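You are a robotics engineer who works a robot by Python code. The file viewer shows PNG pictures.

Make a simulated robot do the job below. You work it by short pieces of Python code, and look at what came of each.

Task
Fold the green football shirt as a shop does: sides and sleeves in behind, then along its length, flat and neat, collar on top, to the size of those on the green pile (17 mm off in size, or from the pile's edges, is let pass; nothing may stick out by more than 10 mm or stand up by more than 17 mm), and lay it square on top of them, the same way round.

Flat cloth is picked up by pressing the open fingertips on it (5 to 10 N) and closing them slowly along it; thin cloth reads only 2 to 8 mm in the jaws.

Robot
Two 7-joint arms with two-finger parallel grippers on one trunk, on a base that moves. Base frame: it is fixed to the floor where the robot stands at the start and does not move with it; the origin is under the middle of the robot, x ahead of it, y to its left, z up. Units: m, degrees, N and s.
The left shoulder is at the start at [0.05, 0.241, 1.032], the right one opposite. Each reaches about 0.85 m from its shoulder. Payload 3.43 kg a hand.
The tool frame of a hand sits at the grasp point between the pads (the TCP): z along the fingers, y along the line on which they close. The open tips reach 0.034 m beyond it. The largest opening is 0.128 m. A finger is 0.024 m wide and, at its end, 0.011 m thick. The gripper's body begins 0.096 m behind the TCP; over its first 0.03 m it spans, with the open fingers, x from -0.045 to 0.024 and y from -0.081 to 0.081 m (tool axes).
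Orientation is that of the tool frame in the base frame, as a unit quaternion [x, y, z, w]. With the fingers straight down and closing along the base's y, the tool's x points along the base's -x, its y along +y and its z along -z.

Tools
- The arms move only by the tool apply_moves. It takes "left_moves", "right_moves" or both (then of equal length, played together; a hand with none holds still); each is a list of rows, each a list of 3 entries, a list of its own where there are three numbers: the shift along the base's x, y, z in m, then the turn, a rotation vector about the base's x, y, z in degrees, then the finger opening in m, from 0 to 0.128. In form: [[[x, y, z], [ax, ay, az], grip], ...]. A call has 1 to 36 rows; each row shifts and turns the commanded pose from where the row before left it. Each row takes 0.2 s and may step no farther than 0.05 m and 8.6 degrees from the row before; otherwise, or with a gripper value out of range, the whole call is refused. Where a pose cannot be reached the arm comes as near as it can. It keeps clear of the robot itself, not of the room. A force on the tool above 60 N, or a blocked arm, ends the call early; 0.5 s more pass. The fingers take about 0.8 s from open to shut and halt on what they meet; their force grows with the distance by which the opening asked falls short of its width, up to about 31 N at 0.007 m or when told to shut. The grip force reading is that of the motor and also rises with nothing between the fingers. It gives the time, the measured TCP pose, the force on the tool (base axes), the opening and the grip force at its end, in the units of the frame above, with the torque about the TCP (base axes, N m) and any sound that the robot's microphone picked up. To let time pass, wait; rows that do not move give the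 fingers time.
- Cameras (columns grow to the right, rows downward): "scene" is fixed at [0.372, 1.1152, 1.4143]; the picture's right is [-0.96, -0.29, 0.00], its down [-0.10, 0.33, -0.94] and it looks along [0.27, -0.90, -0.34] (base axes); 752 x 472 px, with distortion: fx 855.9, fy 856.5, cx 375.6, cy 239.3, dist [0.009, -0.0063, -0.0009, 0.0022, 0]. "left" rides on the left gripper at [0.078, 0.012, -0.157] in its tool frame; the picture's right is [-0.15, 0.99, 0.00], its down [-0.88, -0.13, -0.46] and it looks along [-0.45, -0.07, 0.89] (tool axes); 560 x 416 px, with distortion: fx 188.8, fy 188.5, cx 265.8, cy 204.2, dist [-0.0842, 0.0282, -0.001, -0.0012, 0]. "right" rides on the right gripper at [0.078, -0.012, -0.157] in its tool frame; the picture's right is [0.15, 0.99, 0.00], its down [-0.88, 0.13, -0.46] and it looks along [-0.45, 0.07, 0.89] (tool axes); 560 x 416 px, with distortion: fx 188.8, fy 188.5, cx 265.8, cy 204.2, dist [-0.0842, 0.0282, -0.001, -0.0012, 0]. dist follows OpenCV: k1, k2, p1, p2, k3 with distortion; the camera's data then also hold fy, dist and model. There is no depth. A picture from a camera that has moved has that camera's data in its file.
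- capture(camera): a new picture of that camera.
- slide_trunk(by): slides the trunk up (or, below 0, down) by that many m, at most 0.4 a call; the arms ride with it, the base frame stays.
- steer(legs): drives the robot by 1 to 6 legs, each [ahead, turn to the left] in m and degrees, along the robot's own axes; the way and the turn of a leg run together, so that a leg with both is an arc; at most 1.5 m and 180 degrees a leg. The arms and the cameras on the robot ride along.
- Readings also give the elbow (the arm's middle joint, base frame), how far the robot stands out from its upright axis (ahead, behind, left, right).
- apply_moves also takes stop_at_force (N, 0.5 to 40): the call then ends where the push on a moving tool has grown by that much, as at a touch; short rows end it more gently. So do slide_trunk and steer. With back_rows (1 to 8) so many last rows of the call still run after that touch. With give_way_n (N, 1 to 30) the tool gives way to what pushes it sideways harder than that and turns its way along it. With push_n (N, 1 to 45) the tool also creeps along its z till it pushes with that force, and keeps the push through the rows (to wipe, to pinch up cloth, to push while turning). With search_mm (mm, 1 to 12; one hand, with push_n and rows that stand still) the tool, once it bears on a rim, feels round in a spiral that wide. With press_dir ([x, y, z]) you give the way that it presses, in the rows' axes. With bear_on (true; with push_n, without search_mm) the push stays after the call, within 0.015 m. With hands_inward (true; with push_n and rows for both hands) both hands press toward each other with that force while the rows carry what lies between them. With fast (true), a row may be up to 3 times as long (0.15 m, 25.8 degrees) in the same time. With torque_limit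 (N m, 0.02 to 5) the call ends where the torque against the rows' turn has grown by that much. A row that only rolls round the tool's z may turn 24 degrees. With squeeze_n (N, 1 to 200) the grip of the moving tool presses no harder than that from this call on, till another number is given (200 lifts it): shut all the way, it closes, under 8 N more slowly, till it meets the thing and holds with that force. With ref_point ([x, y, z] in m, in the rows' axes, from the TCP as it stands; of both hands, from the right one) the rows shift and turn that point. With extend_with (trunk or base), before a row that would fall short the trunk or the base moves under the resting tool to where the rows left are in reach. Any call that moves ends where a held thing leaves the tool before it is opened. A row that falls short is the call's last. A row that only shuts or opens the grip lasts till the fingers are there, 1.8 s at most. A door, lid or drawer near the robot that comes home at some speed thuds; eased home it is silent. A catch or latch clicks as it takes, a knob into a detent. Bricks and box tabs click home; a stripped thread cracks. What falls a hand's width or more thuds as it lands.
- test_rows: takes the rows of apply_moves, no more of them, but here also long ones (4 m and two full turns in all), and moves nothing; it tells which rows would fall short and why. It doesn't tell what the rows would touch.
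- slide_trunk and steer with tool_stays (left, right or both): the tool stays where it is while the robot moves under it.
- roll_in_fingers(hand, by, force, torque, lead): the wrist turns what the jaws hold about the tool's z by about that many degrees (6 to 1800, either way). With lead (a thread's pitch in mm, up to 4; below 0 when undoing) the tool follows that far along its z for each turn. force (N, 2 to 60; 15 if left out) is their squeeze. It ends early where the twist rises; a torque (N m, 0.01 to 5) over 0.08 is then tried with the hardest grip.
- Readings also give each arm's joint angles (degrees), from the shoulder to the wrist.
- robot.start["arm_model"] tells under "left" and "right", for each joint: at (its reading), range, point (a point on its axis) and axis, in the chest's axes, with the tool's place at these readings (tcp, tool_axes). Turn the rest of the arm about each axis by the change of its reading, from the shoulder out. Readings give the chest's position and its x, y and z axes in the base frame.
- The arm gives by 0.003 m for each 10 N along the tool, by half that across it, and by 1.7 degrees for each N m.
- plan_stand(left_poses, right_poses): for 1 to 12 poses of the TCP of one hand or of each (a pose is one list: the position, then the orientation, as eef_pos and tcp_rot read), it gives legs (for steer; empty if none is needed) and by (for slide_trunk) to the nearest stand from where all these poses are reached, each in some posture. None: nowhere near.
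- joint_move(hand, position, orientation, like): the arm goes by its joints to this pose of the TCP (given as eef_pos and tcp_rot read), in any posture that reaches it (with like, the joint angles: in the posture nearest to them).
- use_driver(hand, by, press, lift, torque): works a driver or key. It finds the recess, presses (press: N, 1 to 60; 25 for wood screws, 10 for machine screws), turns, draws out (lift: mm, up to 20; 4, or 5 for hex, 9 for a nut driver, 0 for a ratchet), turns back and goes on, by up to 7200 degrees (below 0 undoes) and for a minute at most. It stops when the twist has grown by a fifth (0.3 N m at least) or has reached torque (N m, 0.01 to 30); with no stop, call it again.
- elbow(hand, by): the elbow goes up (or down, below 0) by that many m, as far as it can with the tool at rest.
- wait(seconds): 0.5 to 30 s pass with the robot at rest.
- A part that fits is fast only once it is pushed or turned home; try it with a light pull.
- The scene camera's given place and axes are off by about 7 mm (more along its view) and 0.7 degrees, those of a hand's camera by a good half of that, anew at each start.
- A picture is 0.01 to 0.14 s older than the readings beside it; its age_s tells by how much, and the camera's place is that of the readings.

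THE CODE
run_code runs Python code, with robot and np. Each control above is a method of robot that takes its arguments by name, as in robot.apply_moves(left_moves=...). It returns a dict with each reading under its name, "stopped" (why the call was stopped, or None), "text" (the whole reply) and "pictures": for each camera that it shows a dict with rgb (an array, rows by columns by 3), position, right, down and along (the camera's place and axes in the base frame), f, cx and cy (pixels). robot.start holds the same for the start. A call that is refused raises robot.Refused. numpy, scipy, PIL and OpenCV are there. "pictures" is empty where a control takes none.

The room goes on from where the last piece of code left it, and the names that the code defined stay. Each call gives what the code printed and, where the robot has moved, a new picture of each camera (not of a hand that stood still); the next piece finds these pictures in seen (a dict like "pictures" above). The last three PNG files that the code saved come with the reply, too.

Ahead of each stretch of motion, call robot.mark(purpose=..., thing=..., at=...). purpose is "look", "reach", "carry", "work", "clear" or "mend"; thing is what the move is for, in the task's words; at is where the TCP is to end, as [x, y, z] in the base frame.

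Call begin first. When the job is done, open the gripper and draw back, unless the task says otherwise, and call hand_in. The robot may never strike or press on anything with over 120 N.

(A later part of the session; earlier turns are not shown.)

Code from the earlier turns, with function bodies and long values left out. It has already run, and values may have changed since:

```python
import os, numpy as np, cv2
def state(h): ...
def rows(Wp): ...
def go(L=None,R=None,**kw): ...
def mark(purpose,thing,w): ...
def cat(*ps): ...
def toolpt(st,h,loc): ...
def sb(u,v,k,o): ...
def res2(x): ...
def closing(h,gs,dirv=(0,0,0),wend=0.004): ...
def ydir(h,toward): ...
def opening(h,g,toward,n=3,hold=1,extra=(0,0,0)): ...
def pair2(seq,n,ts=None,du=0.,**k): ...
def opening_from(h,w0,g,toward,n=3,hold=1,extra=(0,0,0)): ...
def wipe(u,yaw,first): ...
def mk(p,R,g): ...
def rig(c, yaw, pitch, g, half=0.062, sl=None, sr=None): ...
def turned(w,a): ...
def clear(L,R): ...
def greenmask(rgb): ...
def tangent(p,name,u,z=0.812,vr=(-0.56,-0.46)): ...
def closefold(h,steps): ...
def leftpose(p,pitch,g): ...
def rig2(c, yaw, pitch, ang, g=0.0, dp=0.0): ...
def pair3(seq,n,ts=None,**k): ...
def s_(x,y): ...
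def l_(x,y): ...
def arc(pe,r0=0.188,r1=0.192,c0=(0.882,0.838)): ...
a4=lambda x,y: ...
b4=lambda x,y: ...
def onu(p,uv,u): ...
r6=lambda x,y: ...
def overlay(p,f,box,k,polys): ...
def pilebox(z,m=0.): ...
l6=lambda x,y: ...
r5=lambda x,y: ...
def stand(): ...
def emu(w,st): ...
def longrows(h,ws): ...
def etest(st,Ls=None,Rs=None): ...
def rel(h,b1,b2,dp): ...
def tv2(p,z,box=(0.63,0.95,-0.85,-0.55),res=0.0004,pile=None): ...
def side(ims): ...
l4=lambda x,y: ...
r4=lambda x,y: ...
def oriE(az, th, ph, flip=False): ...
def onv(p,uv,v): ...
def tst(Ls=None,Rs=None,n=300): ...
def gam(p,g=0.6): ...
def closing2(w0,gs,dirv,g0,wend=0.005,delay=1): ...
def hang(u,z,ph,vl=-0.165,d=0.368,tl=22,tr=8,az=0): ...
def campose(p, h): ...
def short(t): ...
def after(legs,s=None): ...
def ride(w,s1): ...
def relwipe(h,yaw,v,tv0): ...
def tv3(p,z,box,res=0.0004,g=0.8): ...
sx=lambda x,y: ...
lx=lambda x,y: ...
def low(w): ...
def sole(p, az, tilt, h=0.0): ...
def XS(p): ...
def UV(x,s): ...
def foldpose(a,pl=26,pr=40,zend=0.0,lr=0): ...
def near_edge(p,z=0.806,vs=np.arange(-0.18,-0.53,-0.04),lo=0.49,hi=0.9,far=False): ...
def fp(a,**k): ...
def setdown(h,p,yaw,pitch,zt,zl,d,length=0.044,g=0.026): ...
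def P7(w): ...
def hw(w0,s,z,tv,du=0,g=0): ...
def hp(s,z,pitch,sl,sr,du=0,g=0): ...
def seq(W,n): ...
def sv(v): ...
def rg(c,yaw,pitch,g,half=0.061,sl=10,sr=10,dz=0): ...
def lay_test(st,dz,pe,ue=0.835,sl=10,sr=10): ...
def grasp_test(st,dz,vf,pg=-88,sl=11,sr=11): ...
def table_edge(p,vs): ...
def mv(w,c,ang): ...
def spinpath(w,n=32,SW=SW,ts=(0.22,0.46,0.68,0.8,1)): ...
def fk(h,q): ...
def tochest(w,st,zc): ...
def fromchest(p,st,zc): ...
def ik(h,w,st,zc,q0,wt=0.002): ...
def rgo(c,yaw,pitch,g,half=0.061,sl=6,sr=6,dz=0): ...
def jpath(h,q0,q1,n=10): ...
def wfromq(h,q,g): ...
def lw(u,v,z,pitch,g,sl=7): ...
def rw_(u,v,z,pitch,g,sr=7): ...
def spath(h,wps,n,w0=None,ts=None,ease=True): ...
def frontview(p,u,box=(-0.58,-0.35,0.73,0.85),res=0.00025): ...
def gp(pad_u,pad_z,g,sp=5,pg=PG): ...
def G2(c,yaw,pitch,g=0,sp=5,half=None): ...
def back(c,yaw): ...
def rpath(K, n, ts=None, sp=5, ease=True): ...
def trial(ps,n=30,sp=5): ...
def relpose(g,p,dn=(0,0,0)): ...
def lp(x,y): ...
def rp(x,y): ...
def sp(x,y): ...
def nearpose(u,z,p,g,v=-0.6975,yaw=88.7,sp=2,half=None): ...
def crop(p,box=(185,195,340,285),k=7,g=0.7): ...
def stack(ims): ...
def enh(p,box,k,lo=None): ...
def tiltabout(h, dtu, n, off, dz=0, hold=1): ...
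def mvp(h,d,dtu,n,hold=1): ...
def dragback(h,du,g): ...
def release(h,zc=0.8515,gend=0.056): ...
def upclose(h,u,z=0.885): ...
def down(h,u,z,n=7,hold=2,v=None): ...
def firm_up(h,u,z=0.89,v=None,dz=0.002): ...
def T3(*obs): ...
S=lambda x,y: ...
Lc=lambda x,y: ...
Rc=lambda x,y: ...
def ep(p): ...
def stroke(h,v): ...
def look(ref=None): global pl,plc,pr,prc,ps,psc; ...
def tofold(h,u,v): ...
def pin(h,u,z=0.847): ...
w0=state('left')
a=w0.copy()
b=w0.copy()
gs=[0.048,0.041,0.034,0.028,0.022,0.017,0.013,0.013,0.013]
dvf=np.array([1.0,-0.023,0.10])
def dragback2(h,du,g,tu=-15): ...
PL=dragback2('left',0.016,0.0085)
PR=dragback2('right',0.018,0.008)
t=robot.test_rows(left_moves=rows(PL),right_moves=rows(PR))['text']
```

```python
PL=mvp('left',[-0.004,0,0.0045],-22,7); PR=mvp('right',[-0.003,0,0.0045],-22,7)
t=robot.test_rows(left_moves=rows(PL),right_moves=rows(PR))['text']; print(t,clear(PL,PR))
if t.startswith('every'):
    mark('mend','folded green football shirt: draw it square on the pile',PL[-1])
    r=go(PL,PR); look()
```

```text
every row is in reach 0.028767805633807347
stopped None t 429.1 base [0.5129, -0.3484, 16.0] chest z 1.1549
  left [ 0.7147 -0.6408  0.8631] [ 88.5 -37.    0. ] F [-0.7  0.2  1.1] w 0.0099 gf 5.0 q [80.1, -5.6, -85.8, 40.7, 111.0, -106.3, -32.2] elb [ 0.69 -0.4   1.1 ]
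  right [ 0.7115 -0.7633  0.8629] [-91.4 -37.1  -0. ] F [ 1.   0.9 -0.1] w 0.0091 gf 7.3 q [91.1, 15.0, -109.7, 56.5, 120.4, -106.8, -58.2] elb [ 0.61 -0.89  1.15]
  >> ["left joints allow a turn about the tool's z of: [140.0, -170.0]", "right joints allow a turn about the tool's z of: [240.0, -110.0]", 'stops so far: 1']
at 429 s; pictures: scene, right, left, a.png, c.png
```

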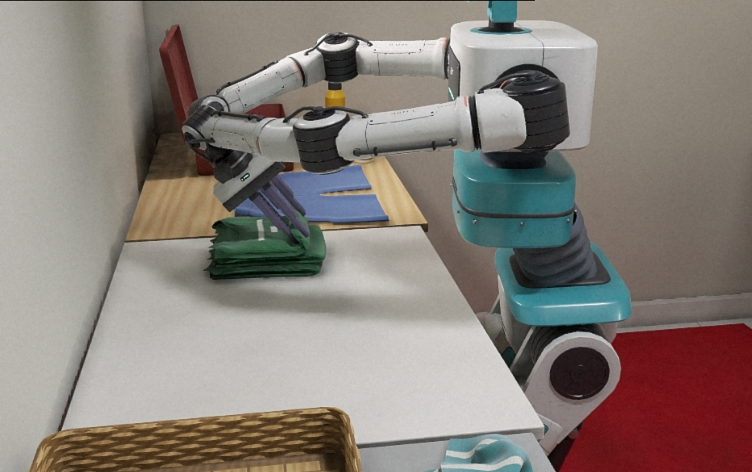

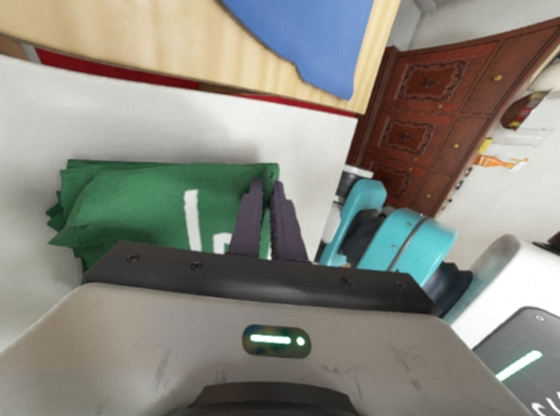

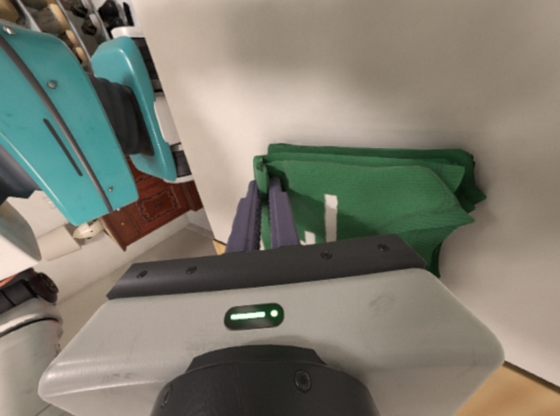

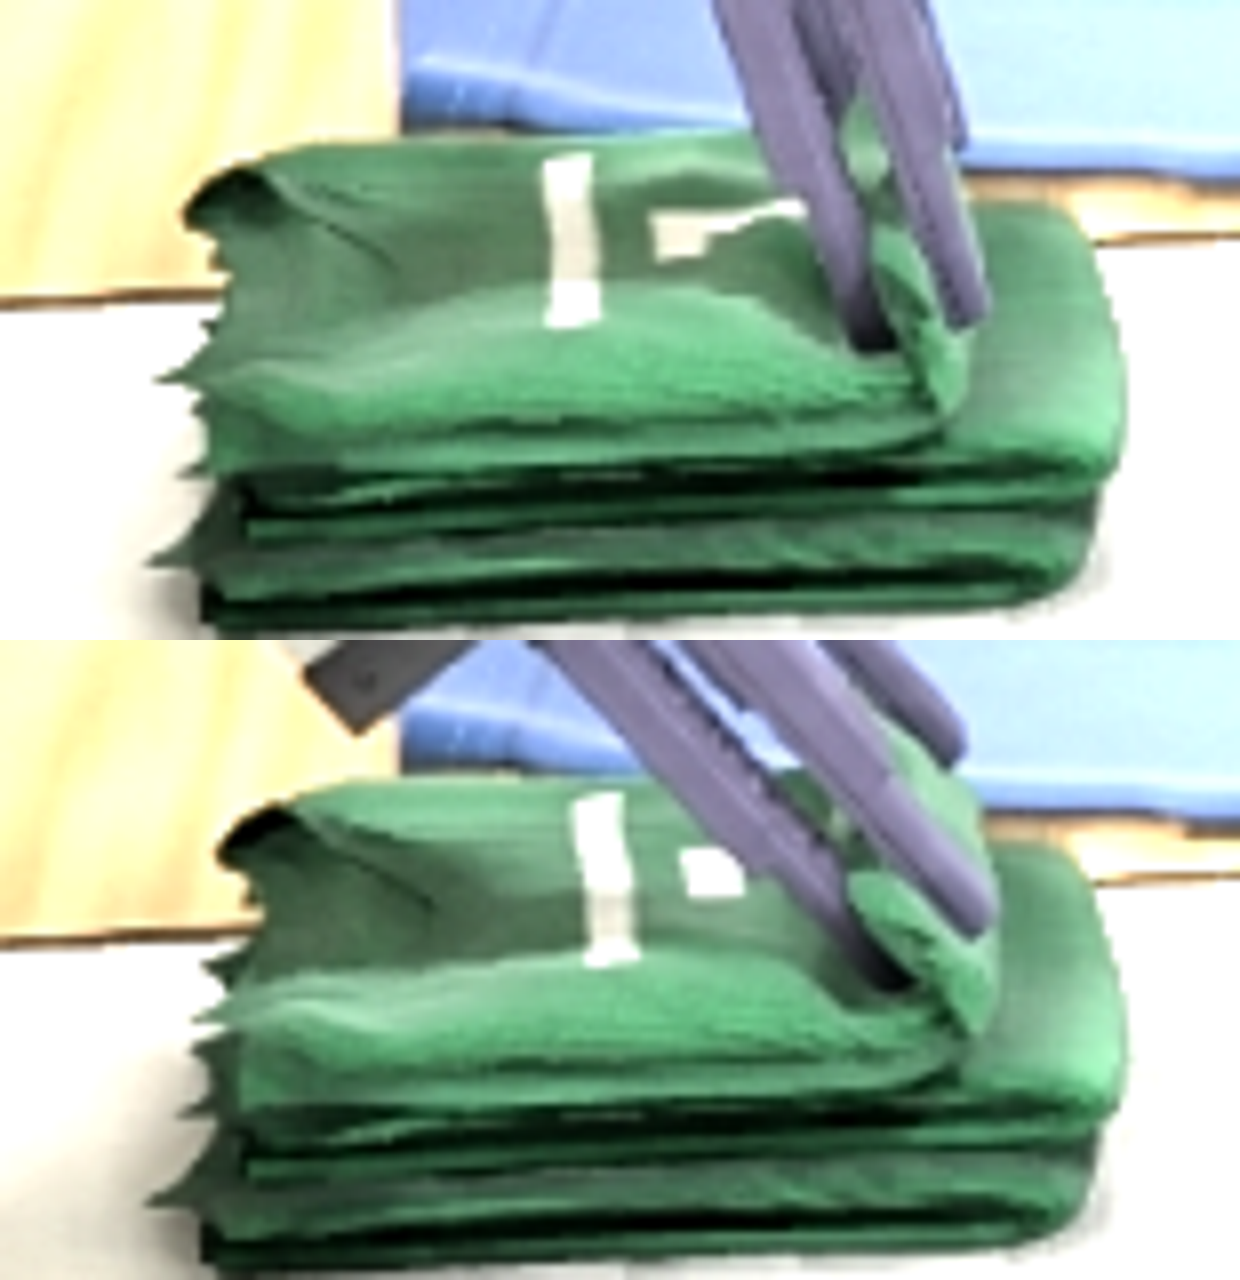

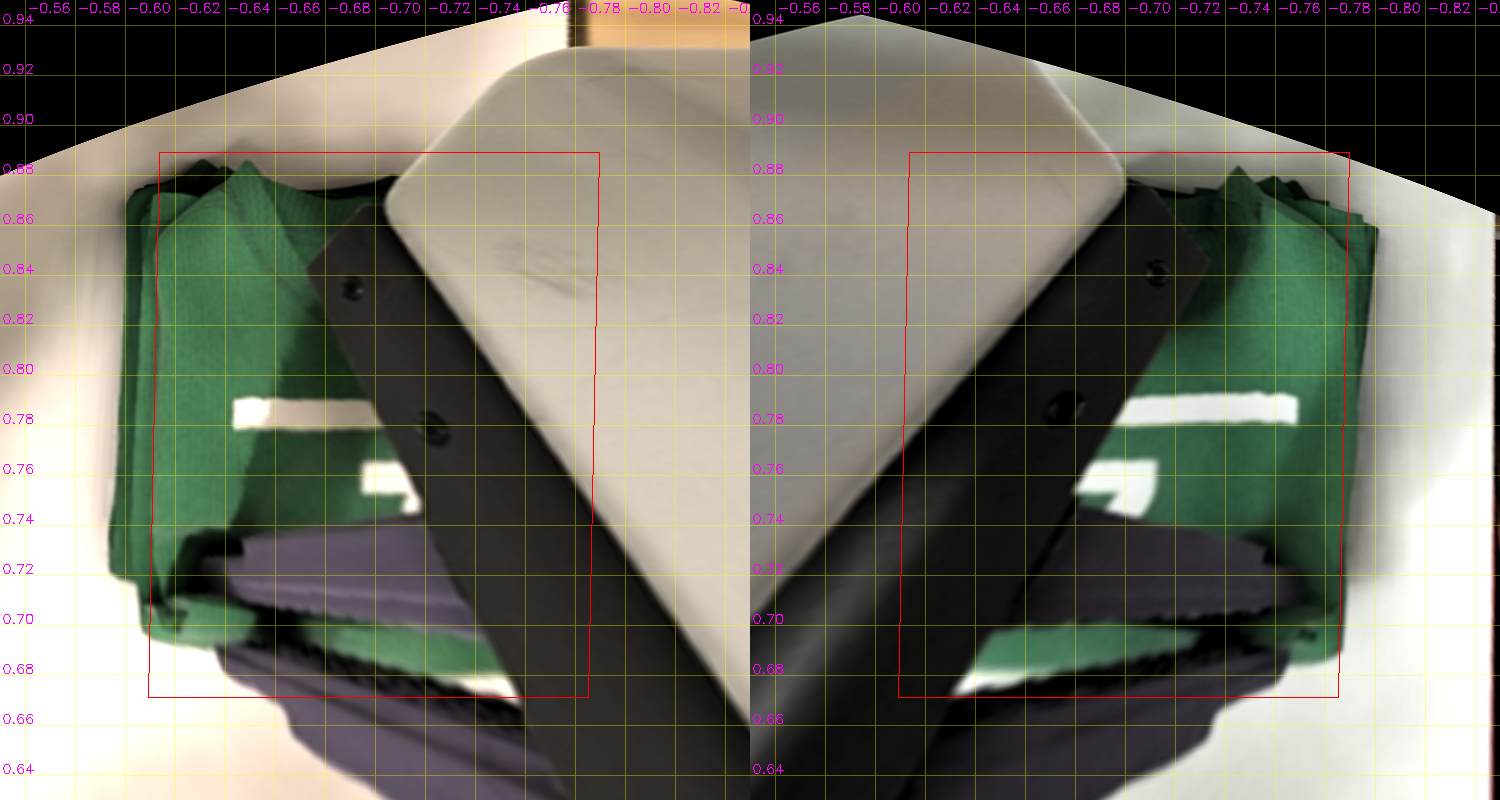

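```python
def release2(h,du=0.006,gend=0.056):
    w0=state(h); y=lambda tu:np.array([np.cos(np.radians(tu)),0,np.sin(np.radians(tu))])
    far=w0[:3]+0.0103*y(w0[4]); P=[w0]
    a=w0.copy(); a[2]+=0.8505+0.0055*abs(np.sin(np.radians(w0[4])))-far[2]; P+=[a]
    gs=[0.016,0.022,0.028,0.034,0.040,0.046,0.052,gend,gend,gend]; gg=[0.0095]+gs
    tus=np.array([1,0.95,0.84,0.70,0.55,0.40,0.25,0.12,0.03,0])*w0[4]
    for i,(g,tu) in enumerate(zip(gs,tus)):
        w=a.copy(); w[6]=g; w[4]=tu; f=far.copy(); f[2]=0.8505+0.0055*abs(np.sin(np.radians(tu))); f[0]+=du*min(1,max(0,(i-1)/7))
        w[:3]=f-((gg[i]+g)/4+0.0055)*y(tu); P.append(w)
    return np.array(P)
PL=release2('left'); PR=release2('right')
print(np.round(PL,4))
t=robot.test_rows(left_moves=rows(PL),right_moves=rows(PR))['text']; print(t,clear(PL,PR))
if t.startswith('every'):
    mark('work','green football shirt: lay the fold down on the pile',PL[-1])
    r=go(PL,PR); look()
```

```text
[[  0.7147  -0.6408   0.8631  88.4597 -36.9719   0.0026   0.0085]
 [  0.7147  -0.6408   0.86    88.4597 -36.9719   0.0026   0.0085]
 [  0.7134  -0.6408   0.8609  88.4597 -36.9719   0.0026   0.016 ]
 [  0.7107  -0.6408   0.8623  88.4597 -35.1233   0.0026   0.022 ]
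 [  0.7084  -0.6408   0.8626  88.4597 -31.0564   0.0026   0.028 ]
 [  0.7057  -0.6408   0.8621  88.4597 -25.8803   0.0026   0.034 ]
 [  0.703   -0.6408   0.8608  88.4597 -20.3346   0.0026   0.04  ]
 [  0.7002  -0.6408   0.8588  88.4597 -14.7888   0.0026   0.046 ]
 [  0.6976  -0.6408   0.8562  88.4597  -9.243    0.0026   0.052 ]
 [  0.6957  -0.6408   0.8534  88.4597  -4.4366   0.0026   0.056 ]
 [  0.6954  -0.6408   0.8513  88.4597  -1.1092   0.0026   0.056 ]
 [  0.6954  -0.6408   0.8505  88.4597  -0.       0.0026   0.056 ]]
every row is in reach 0.02840027089133358
stopped None t 431.6 base [0.513, -0.3484, 16.0] chest z 1.1569
  left [ 0.6953 -0.6413  0.8516] [88.3  0.1 -0.1] F [-0.1 -0.3  2.3] w 0.0562 gf 0.1 q [89.0, 6.4, -95.3, 93.8, 88.5, -84.6, 5.3] elb [ 0.71 -0.34  1.15]
  right [ 0.6926 -0.7637  0.8512] [-91.4   0.2   0.4] F [-2.  -0.6  3.4] w 0.0564 gf 0.0 q [102.8, 40.6, -112.1, 112.9, 93.8, -73.3, -28.2] elb [ 0.53 -1.01  1.2 ]
  >> ["left joints allow a turn about the tool's z of: [170.0, -170.0]", "right joints allow a turn about the tool's z of: [200.0, -140.0]", 'stops so far: 1']
at 432 s; pictures: scene, right, left, a.png, c.png
```

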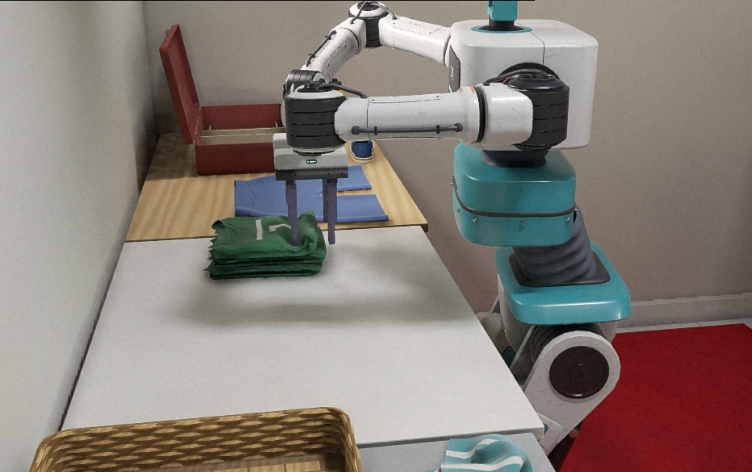

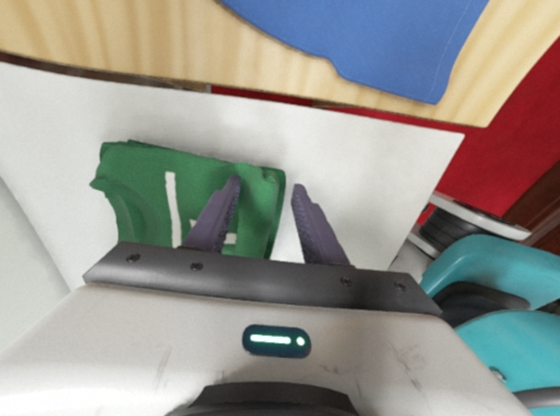

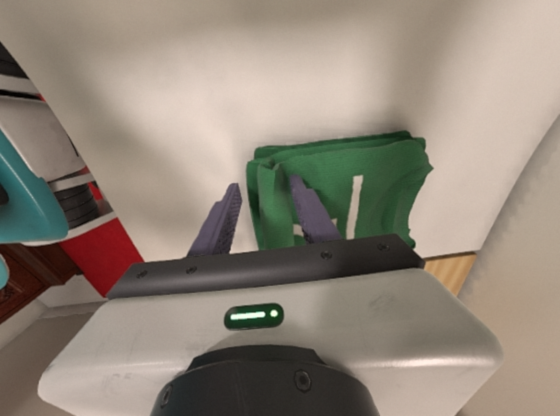

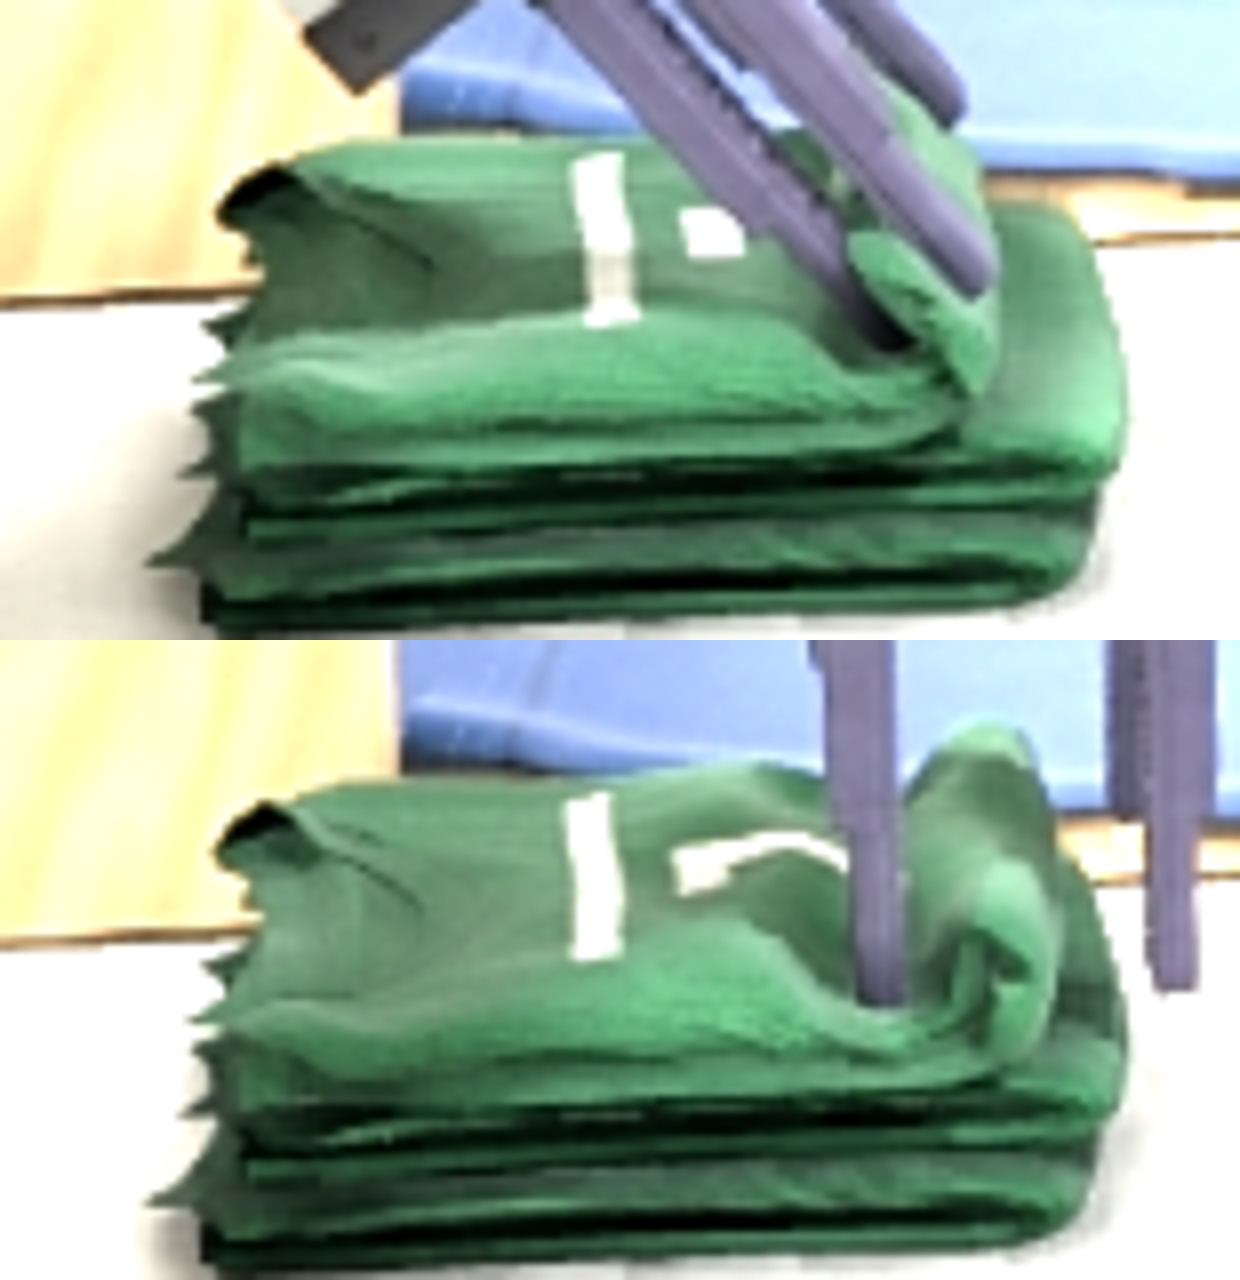

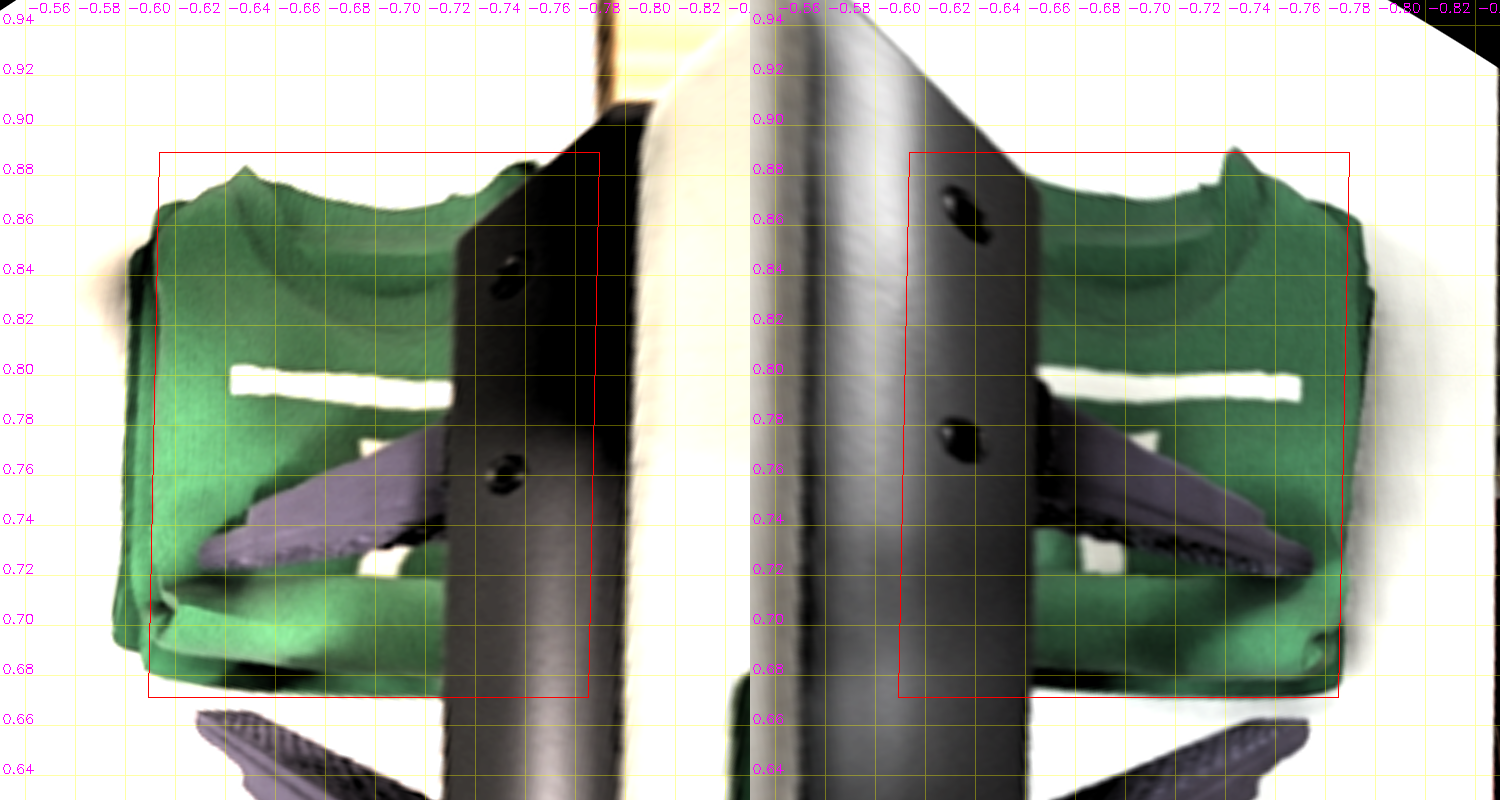

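```python
def upclose2(h,u,z=0.899):
    w0=state(h); a=w0.copy(); a[2]=0.890; b=w0.copy(); b[2]=z; b[0]=u; b[4]=0; b[5]=0; b[6]=0.0
    P=spath(h,[a,b],9,ts=[0.55,1]); P[:,6]=[0.056,0.056,0.056,0.056,0.056,0.048,0.032,0.016,0.004,0.002]
    return P
PL=upclose2('left',0.708); PR=upclose2('right',0.704)
mark('reach','green football shirt: the fold',PR[-1])
r=go(PL,PR); look()
```

```text
stopped None t 433.9 base [0.5129, -0.3484, 16.0] chest z 1.1553
  left [ 0.7087 -0.6409  0.8974] [88.5 -0.1 -0.1] F [-0.7  0.1  0.8] w 0.0 gf 24.1 q [92.8, 6.8, -90.9, 91.6, 92.8, -89.2, 2.7] elb [ 0.71 -0.34  1.17]
  right [ 0.704  -0.7641  0.8983] [-91.4  -0.    0. ] F [-1.1  0.1 -0.3] w 0.0 gf 24.1 q [107.9, 39.9, -109.4, 110.4, 100.4, -78.3, -31.0] elb [ 0.53 -1.    1.23]
  >> ["left joints allow a turn about the tool's z of: [160.0, -170.0]", "right joints allow a turn about the tool's z of: [210.0, -140.0]", 'stops so far: 1']
at 434 s; pictures: scene, right, left, a.png, c.png
```

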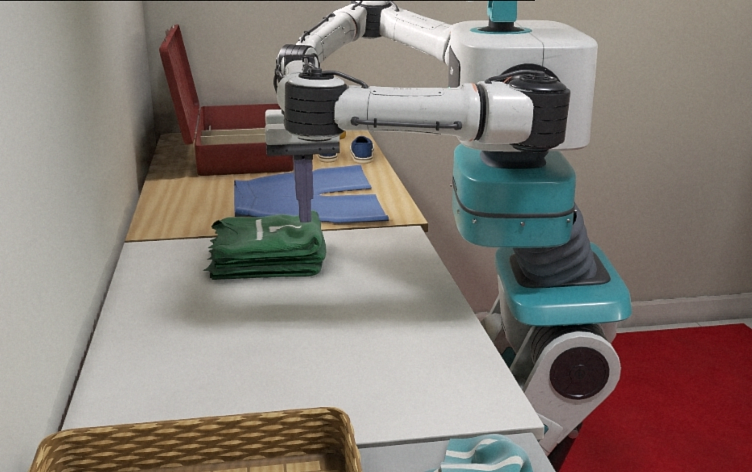

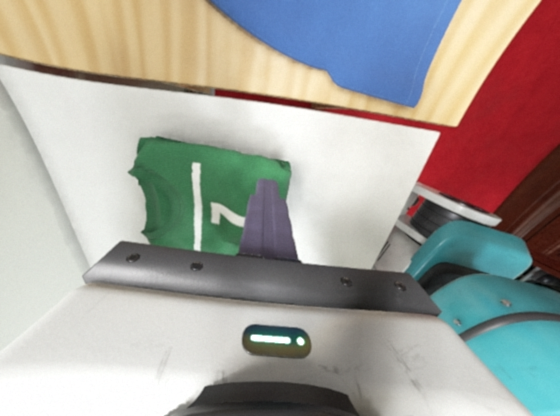

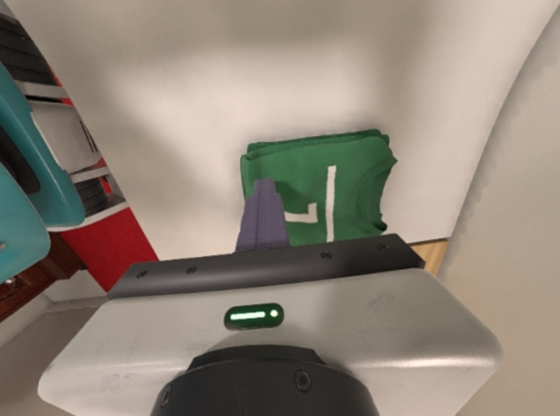

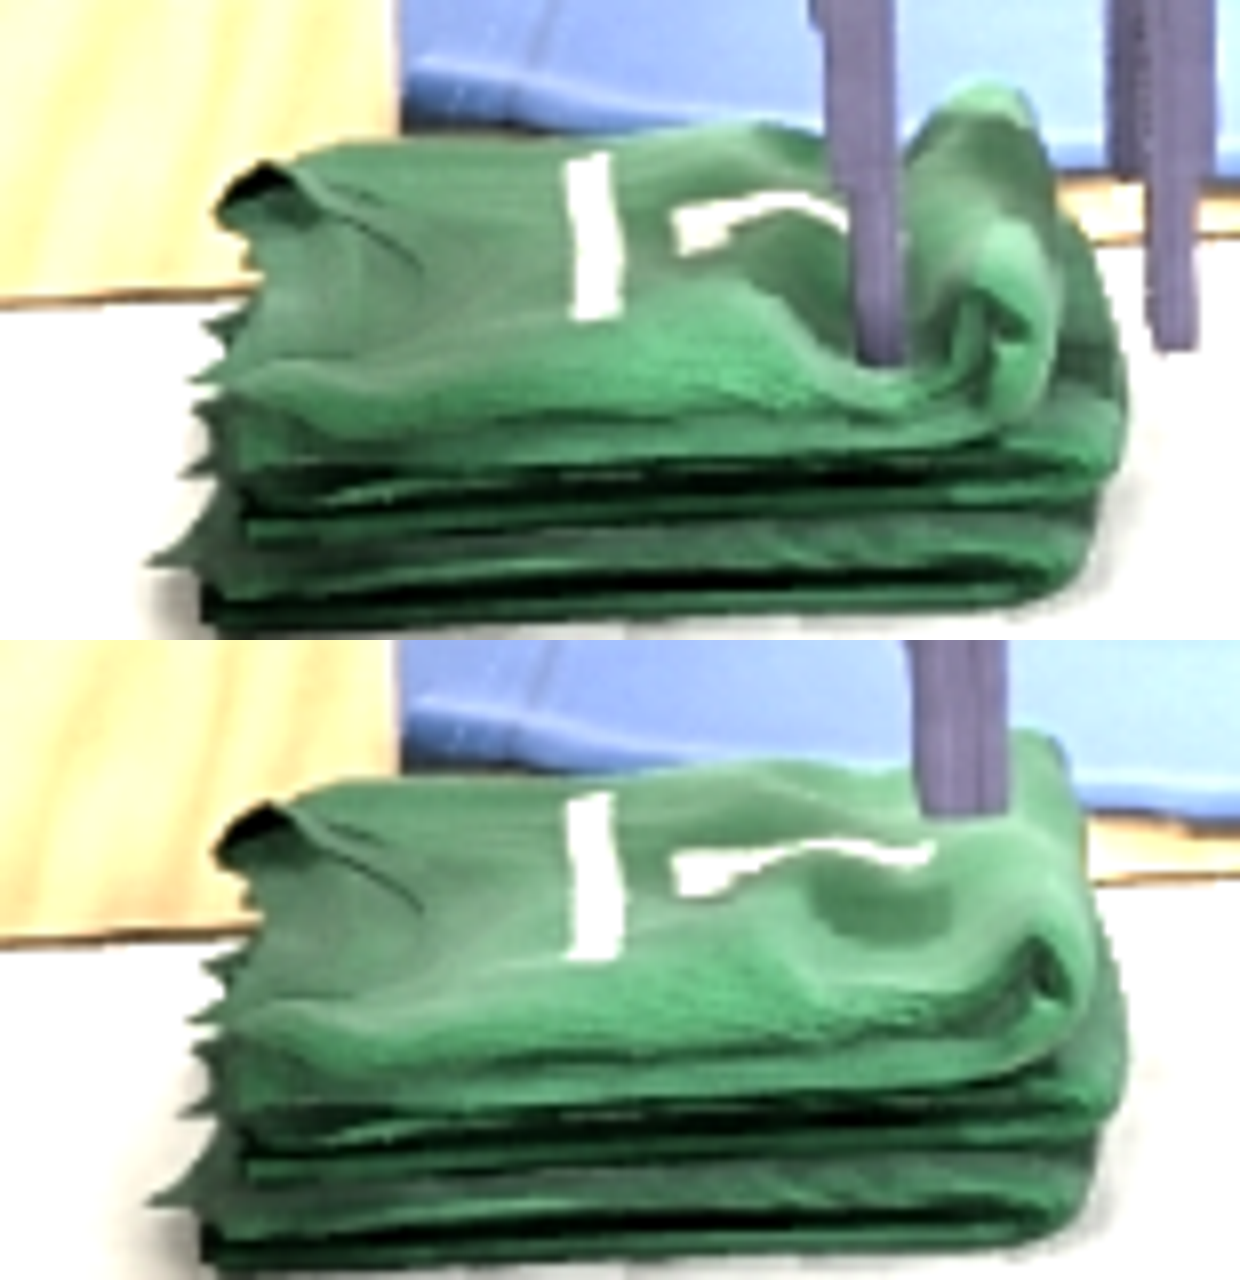

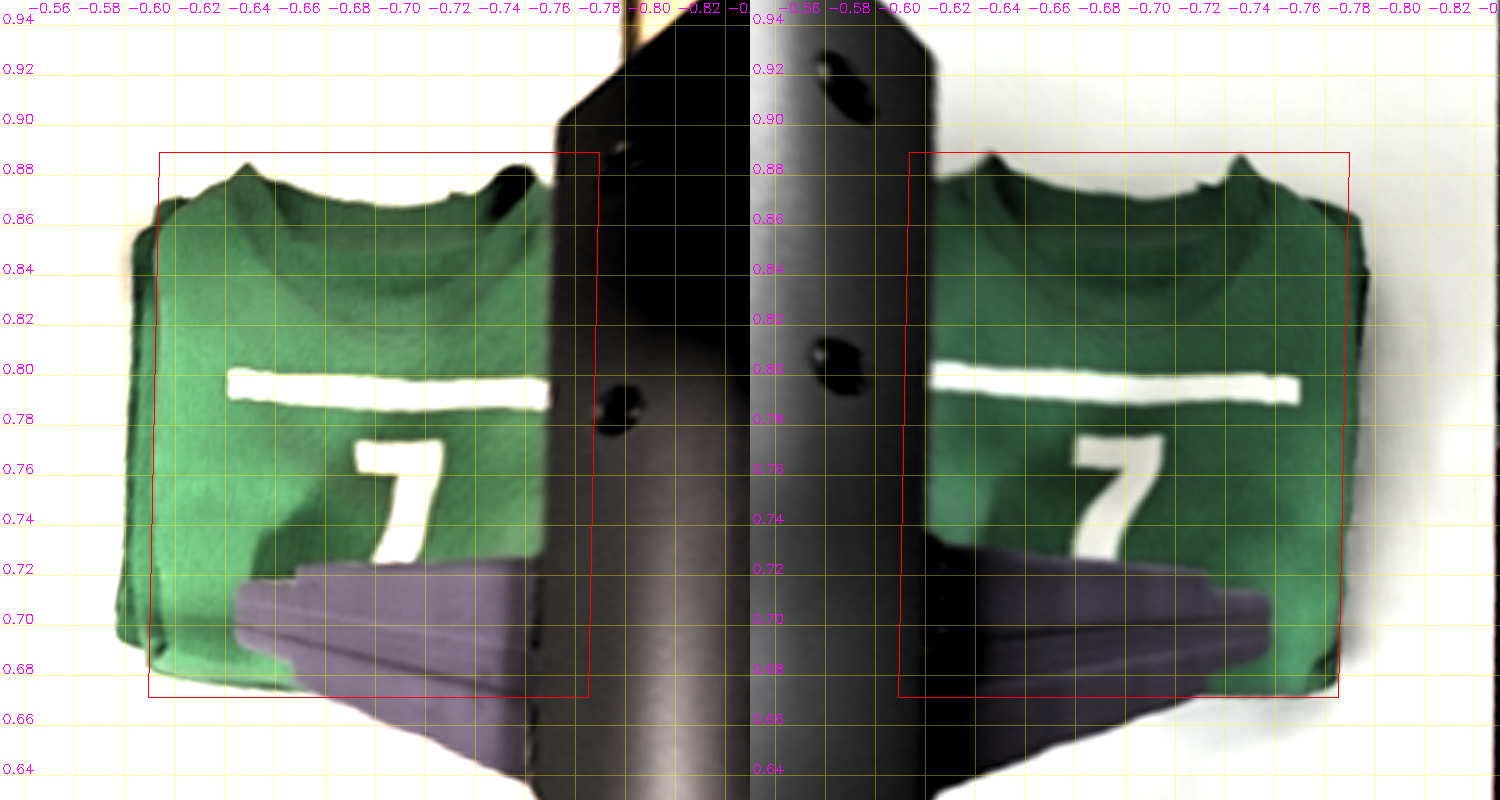

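```python
def pat2(h,u1,u2,z=0.8455):
    w0=state(h); a=w0.copy(); a[0]=u1; a[2]=0.886; b=w0.copy(); b[0]=u2; b[2]=z; b[4]=0; b[5]=0
    P=spath(h,[a,b],10,ts=[0.3,1]); return np.vstack([P]+[P[-1:]]*3)
PL=pat2('left',0.693,0.687); PR=pat2('right',0.689,0.684)
mark('work','green football shirt: press the fold flat',PR[-1])
r=go(PL,PR); look()
```

```text
stopped None t 436.6 base [0.5129, -0.3484, 16.0] chest z 1.1546
  left [ 0.6863 -0.6412  0.85  ] [88.4 -0.  -0.2] F [-0.8  2.6 10.7] w 0.0 gf 24.1 q [88.7, 6.3, -95.0, 95.0, 88.3, -84.9, 6.8] elb [ 0.71 -0.34  1.15]
  right [ 0.683  -0.7632  0.8499] [-91.4   0.1  -0.1] F [-3.6 -1.7 11.9] w 0.0 gf 24.7 q [104.1, 40.6, -113.6, 114.6, 94.1, -72.8, -26.9] elb [ 0.53 -1.01  1.21]
  >> ["left joints allow a turn about the tool's z of: [150.0, -170.0]", "right joints allow a turn about the tool's z of: [200.0, -140.0]", 'stops so far: 1']
at 437 s; pictures: scene, right, left, a.png, c.png
```

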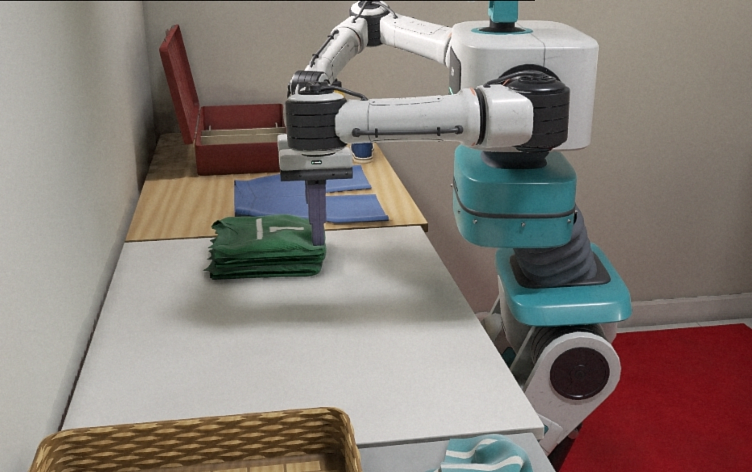

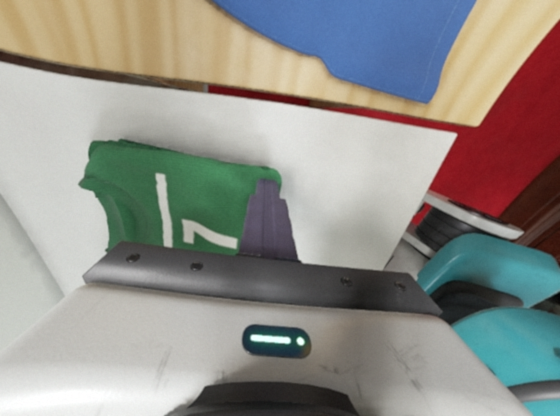

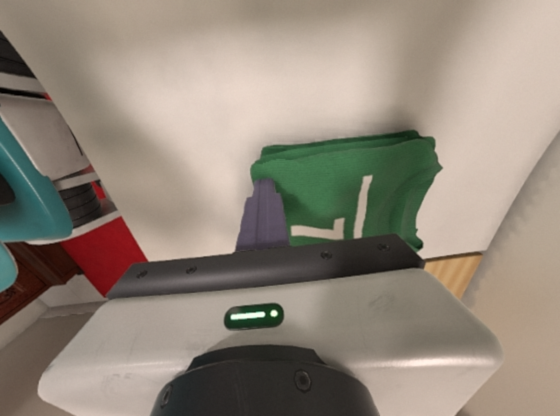

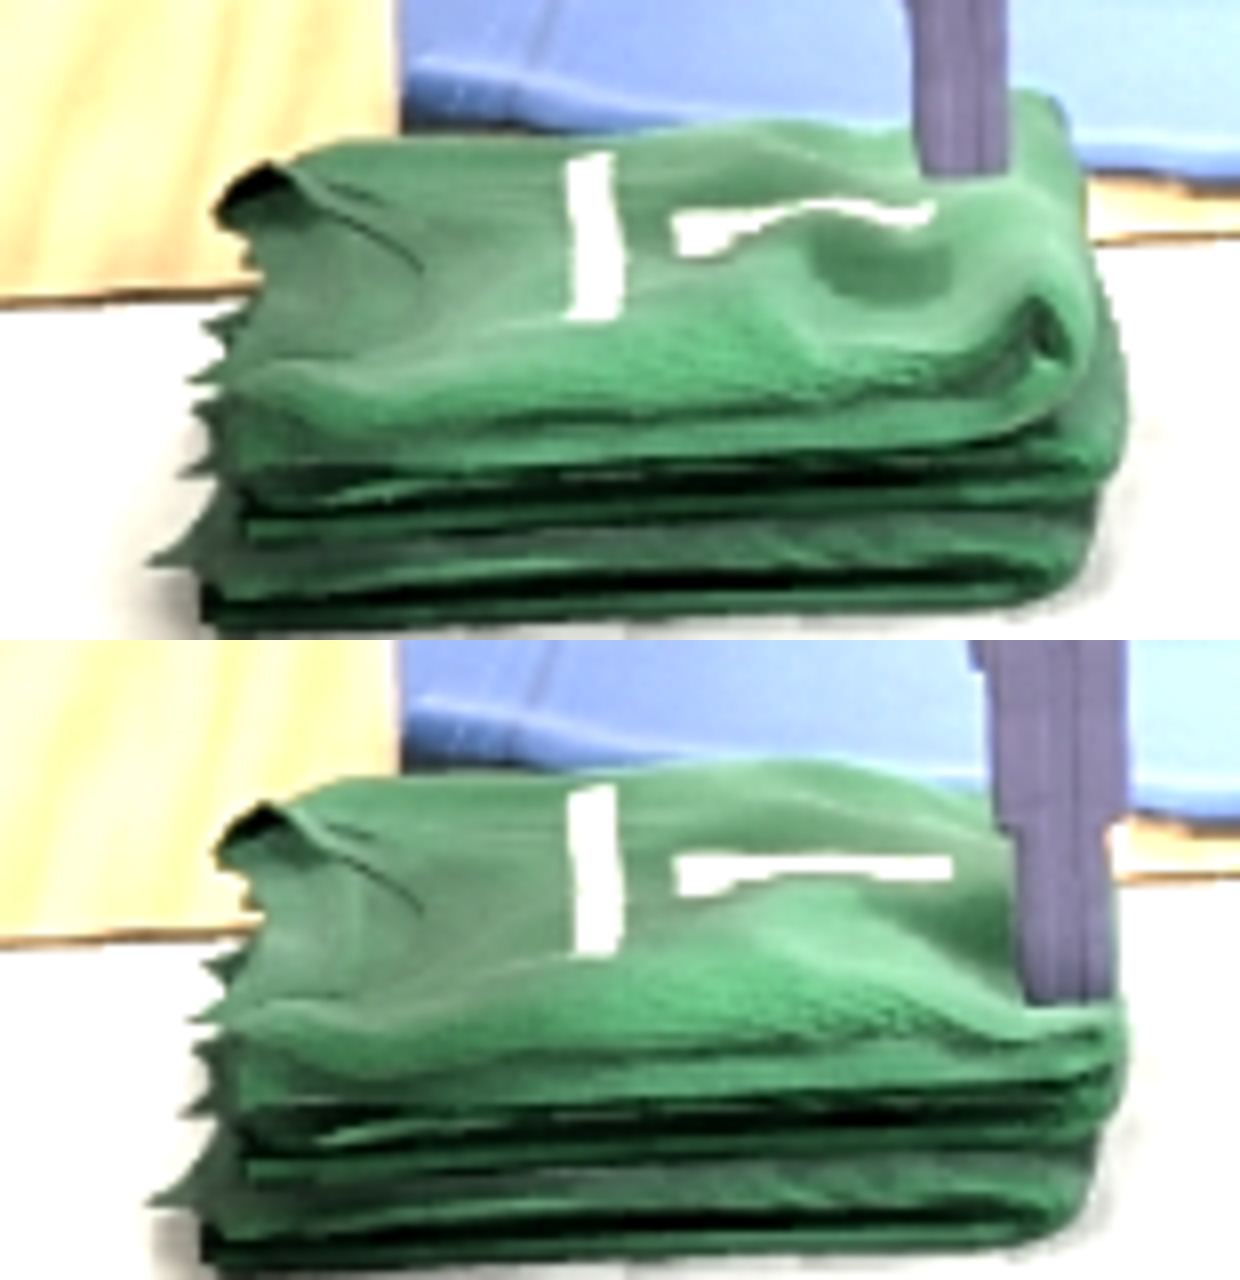

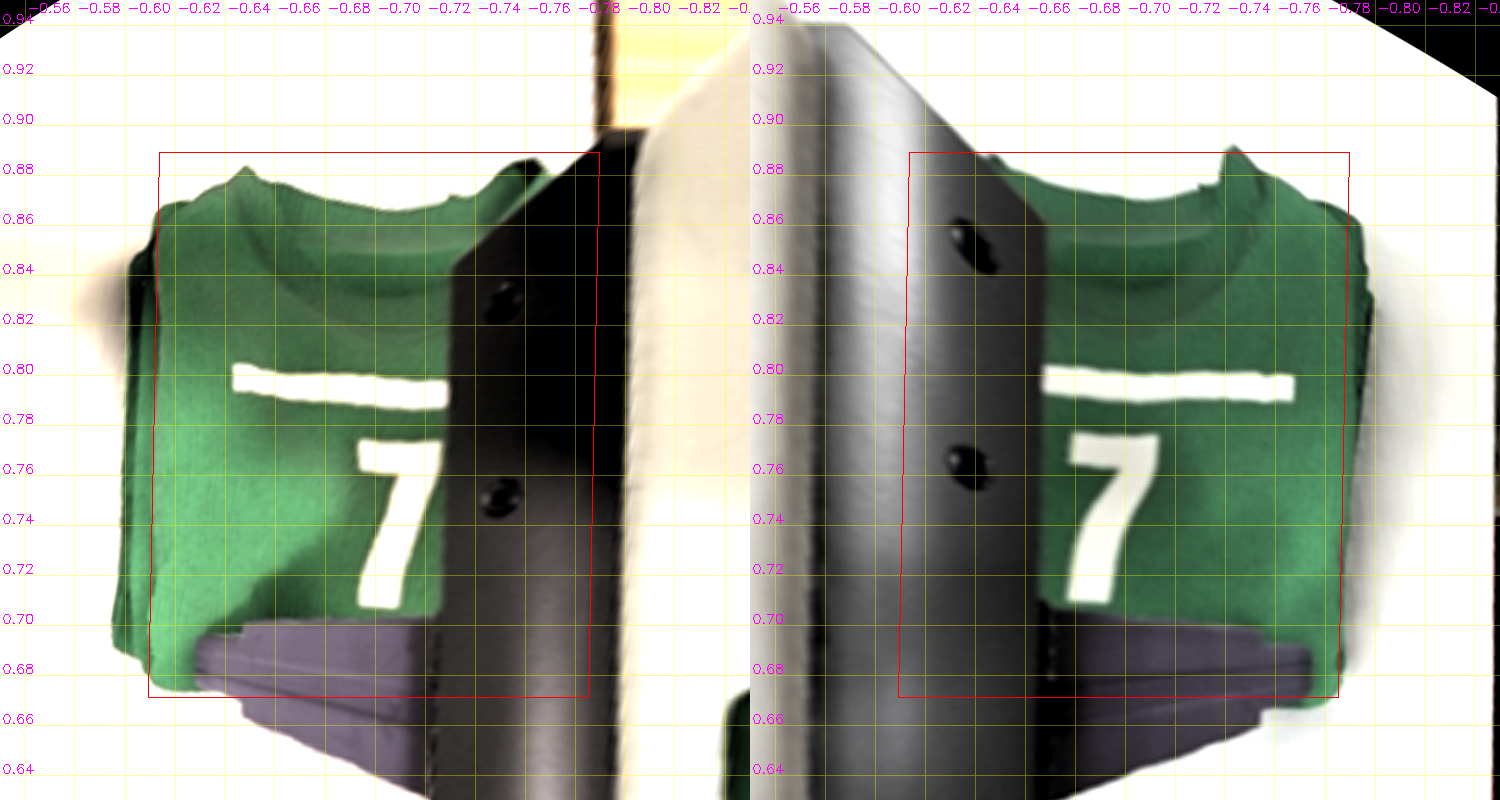

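```python
def toshoulder(h,u,v):
    w0=state(h); yaw=w0[3]
    a=w0.copy(); a[2]=0.880; a[0]+=0.002
    b=np.array([0.76,(2*w0[1]+v)/3,0.897,yaw,0,0,0.002]); c=np.array([u-0.008,v,0.888,yaw,0,0,0.002]); d=np.array([u,v,0.877,yaw,0,0,0.002])
    return spath(h,[a,b,c,d],13,ts=[0.24,0.52,0.84,1])
PL=toshoulder('left',0.851,-0.632); PR=toshoulder('right',0.858,-0.753)
t=robot.test_rows(left_moves=rows(PL),right_moves=rows(PR))['text']; print(t,clear(PL,PR))
if t.startswith('every'):
    mark('reach','green football shirt: the shoulders',PR[-1])
    r=go(PL,PR); look()
```

```text
every row is in reach 0.027642204458711347
stopped None t 439.7 base [0.5129, -0.3484, 16.0] chest z 1.154
  left [ 0.8516 -0.6324  0.8725] [88.4 -0.  -0.2] F [-0.8  0.3 -0.1] w 0.0 gf 24.2 q [90.2, 1.4, -93.0, 57.0, 91.9, -87.5, -26.5] elb [ 0.71 -0.37  1.15]
  right [ 0.8589 -0.7534  0.8722] [-91.4  -0.2   0. ] F [ 0.1 -0.2 -0.5] w 0.0 gf 24.0 q [97.8, 17.9, -107.1, 64.5, 103.2, -80.3, -53.8] elb [ 0.61 -0.91  1.19]
  >> ["left joints allow a turn about the tool's z of: [140.0, -180.0]", "right joints allow a turn about the tool's z of: [170.0, -110.0]", 'stops so far: 1']
at 440 s; pictures: scene, right, left, a.png, c.png
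```

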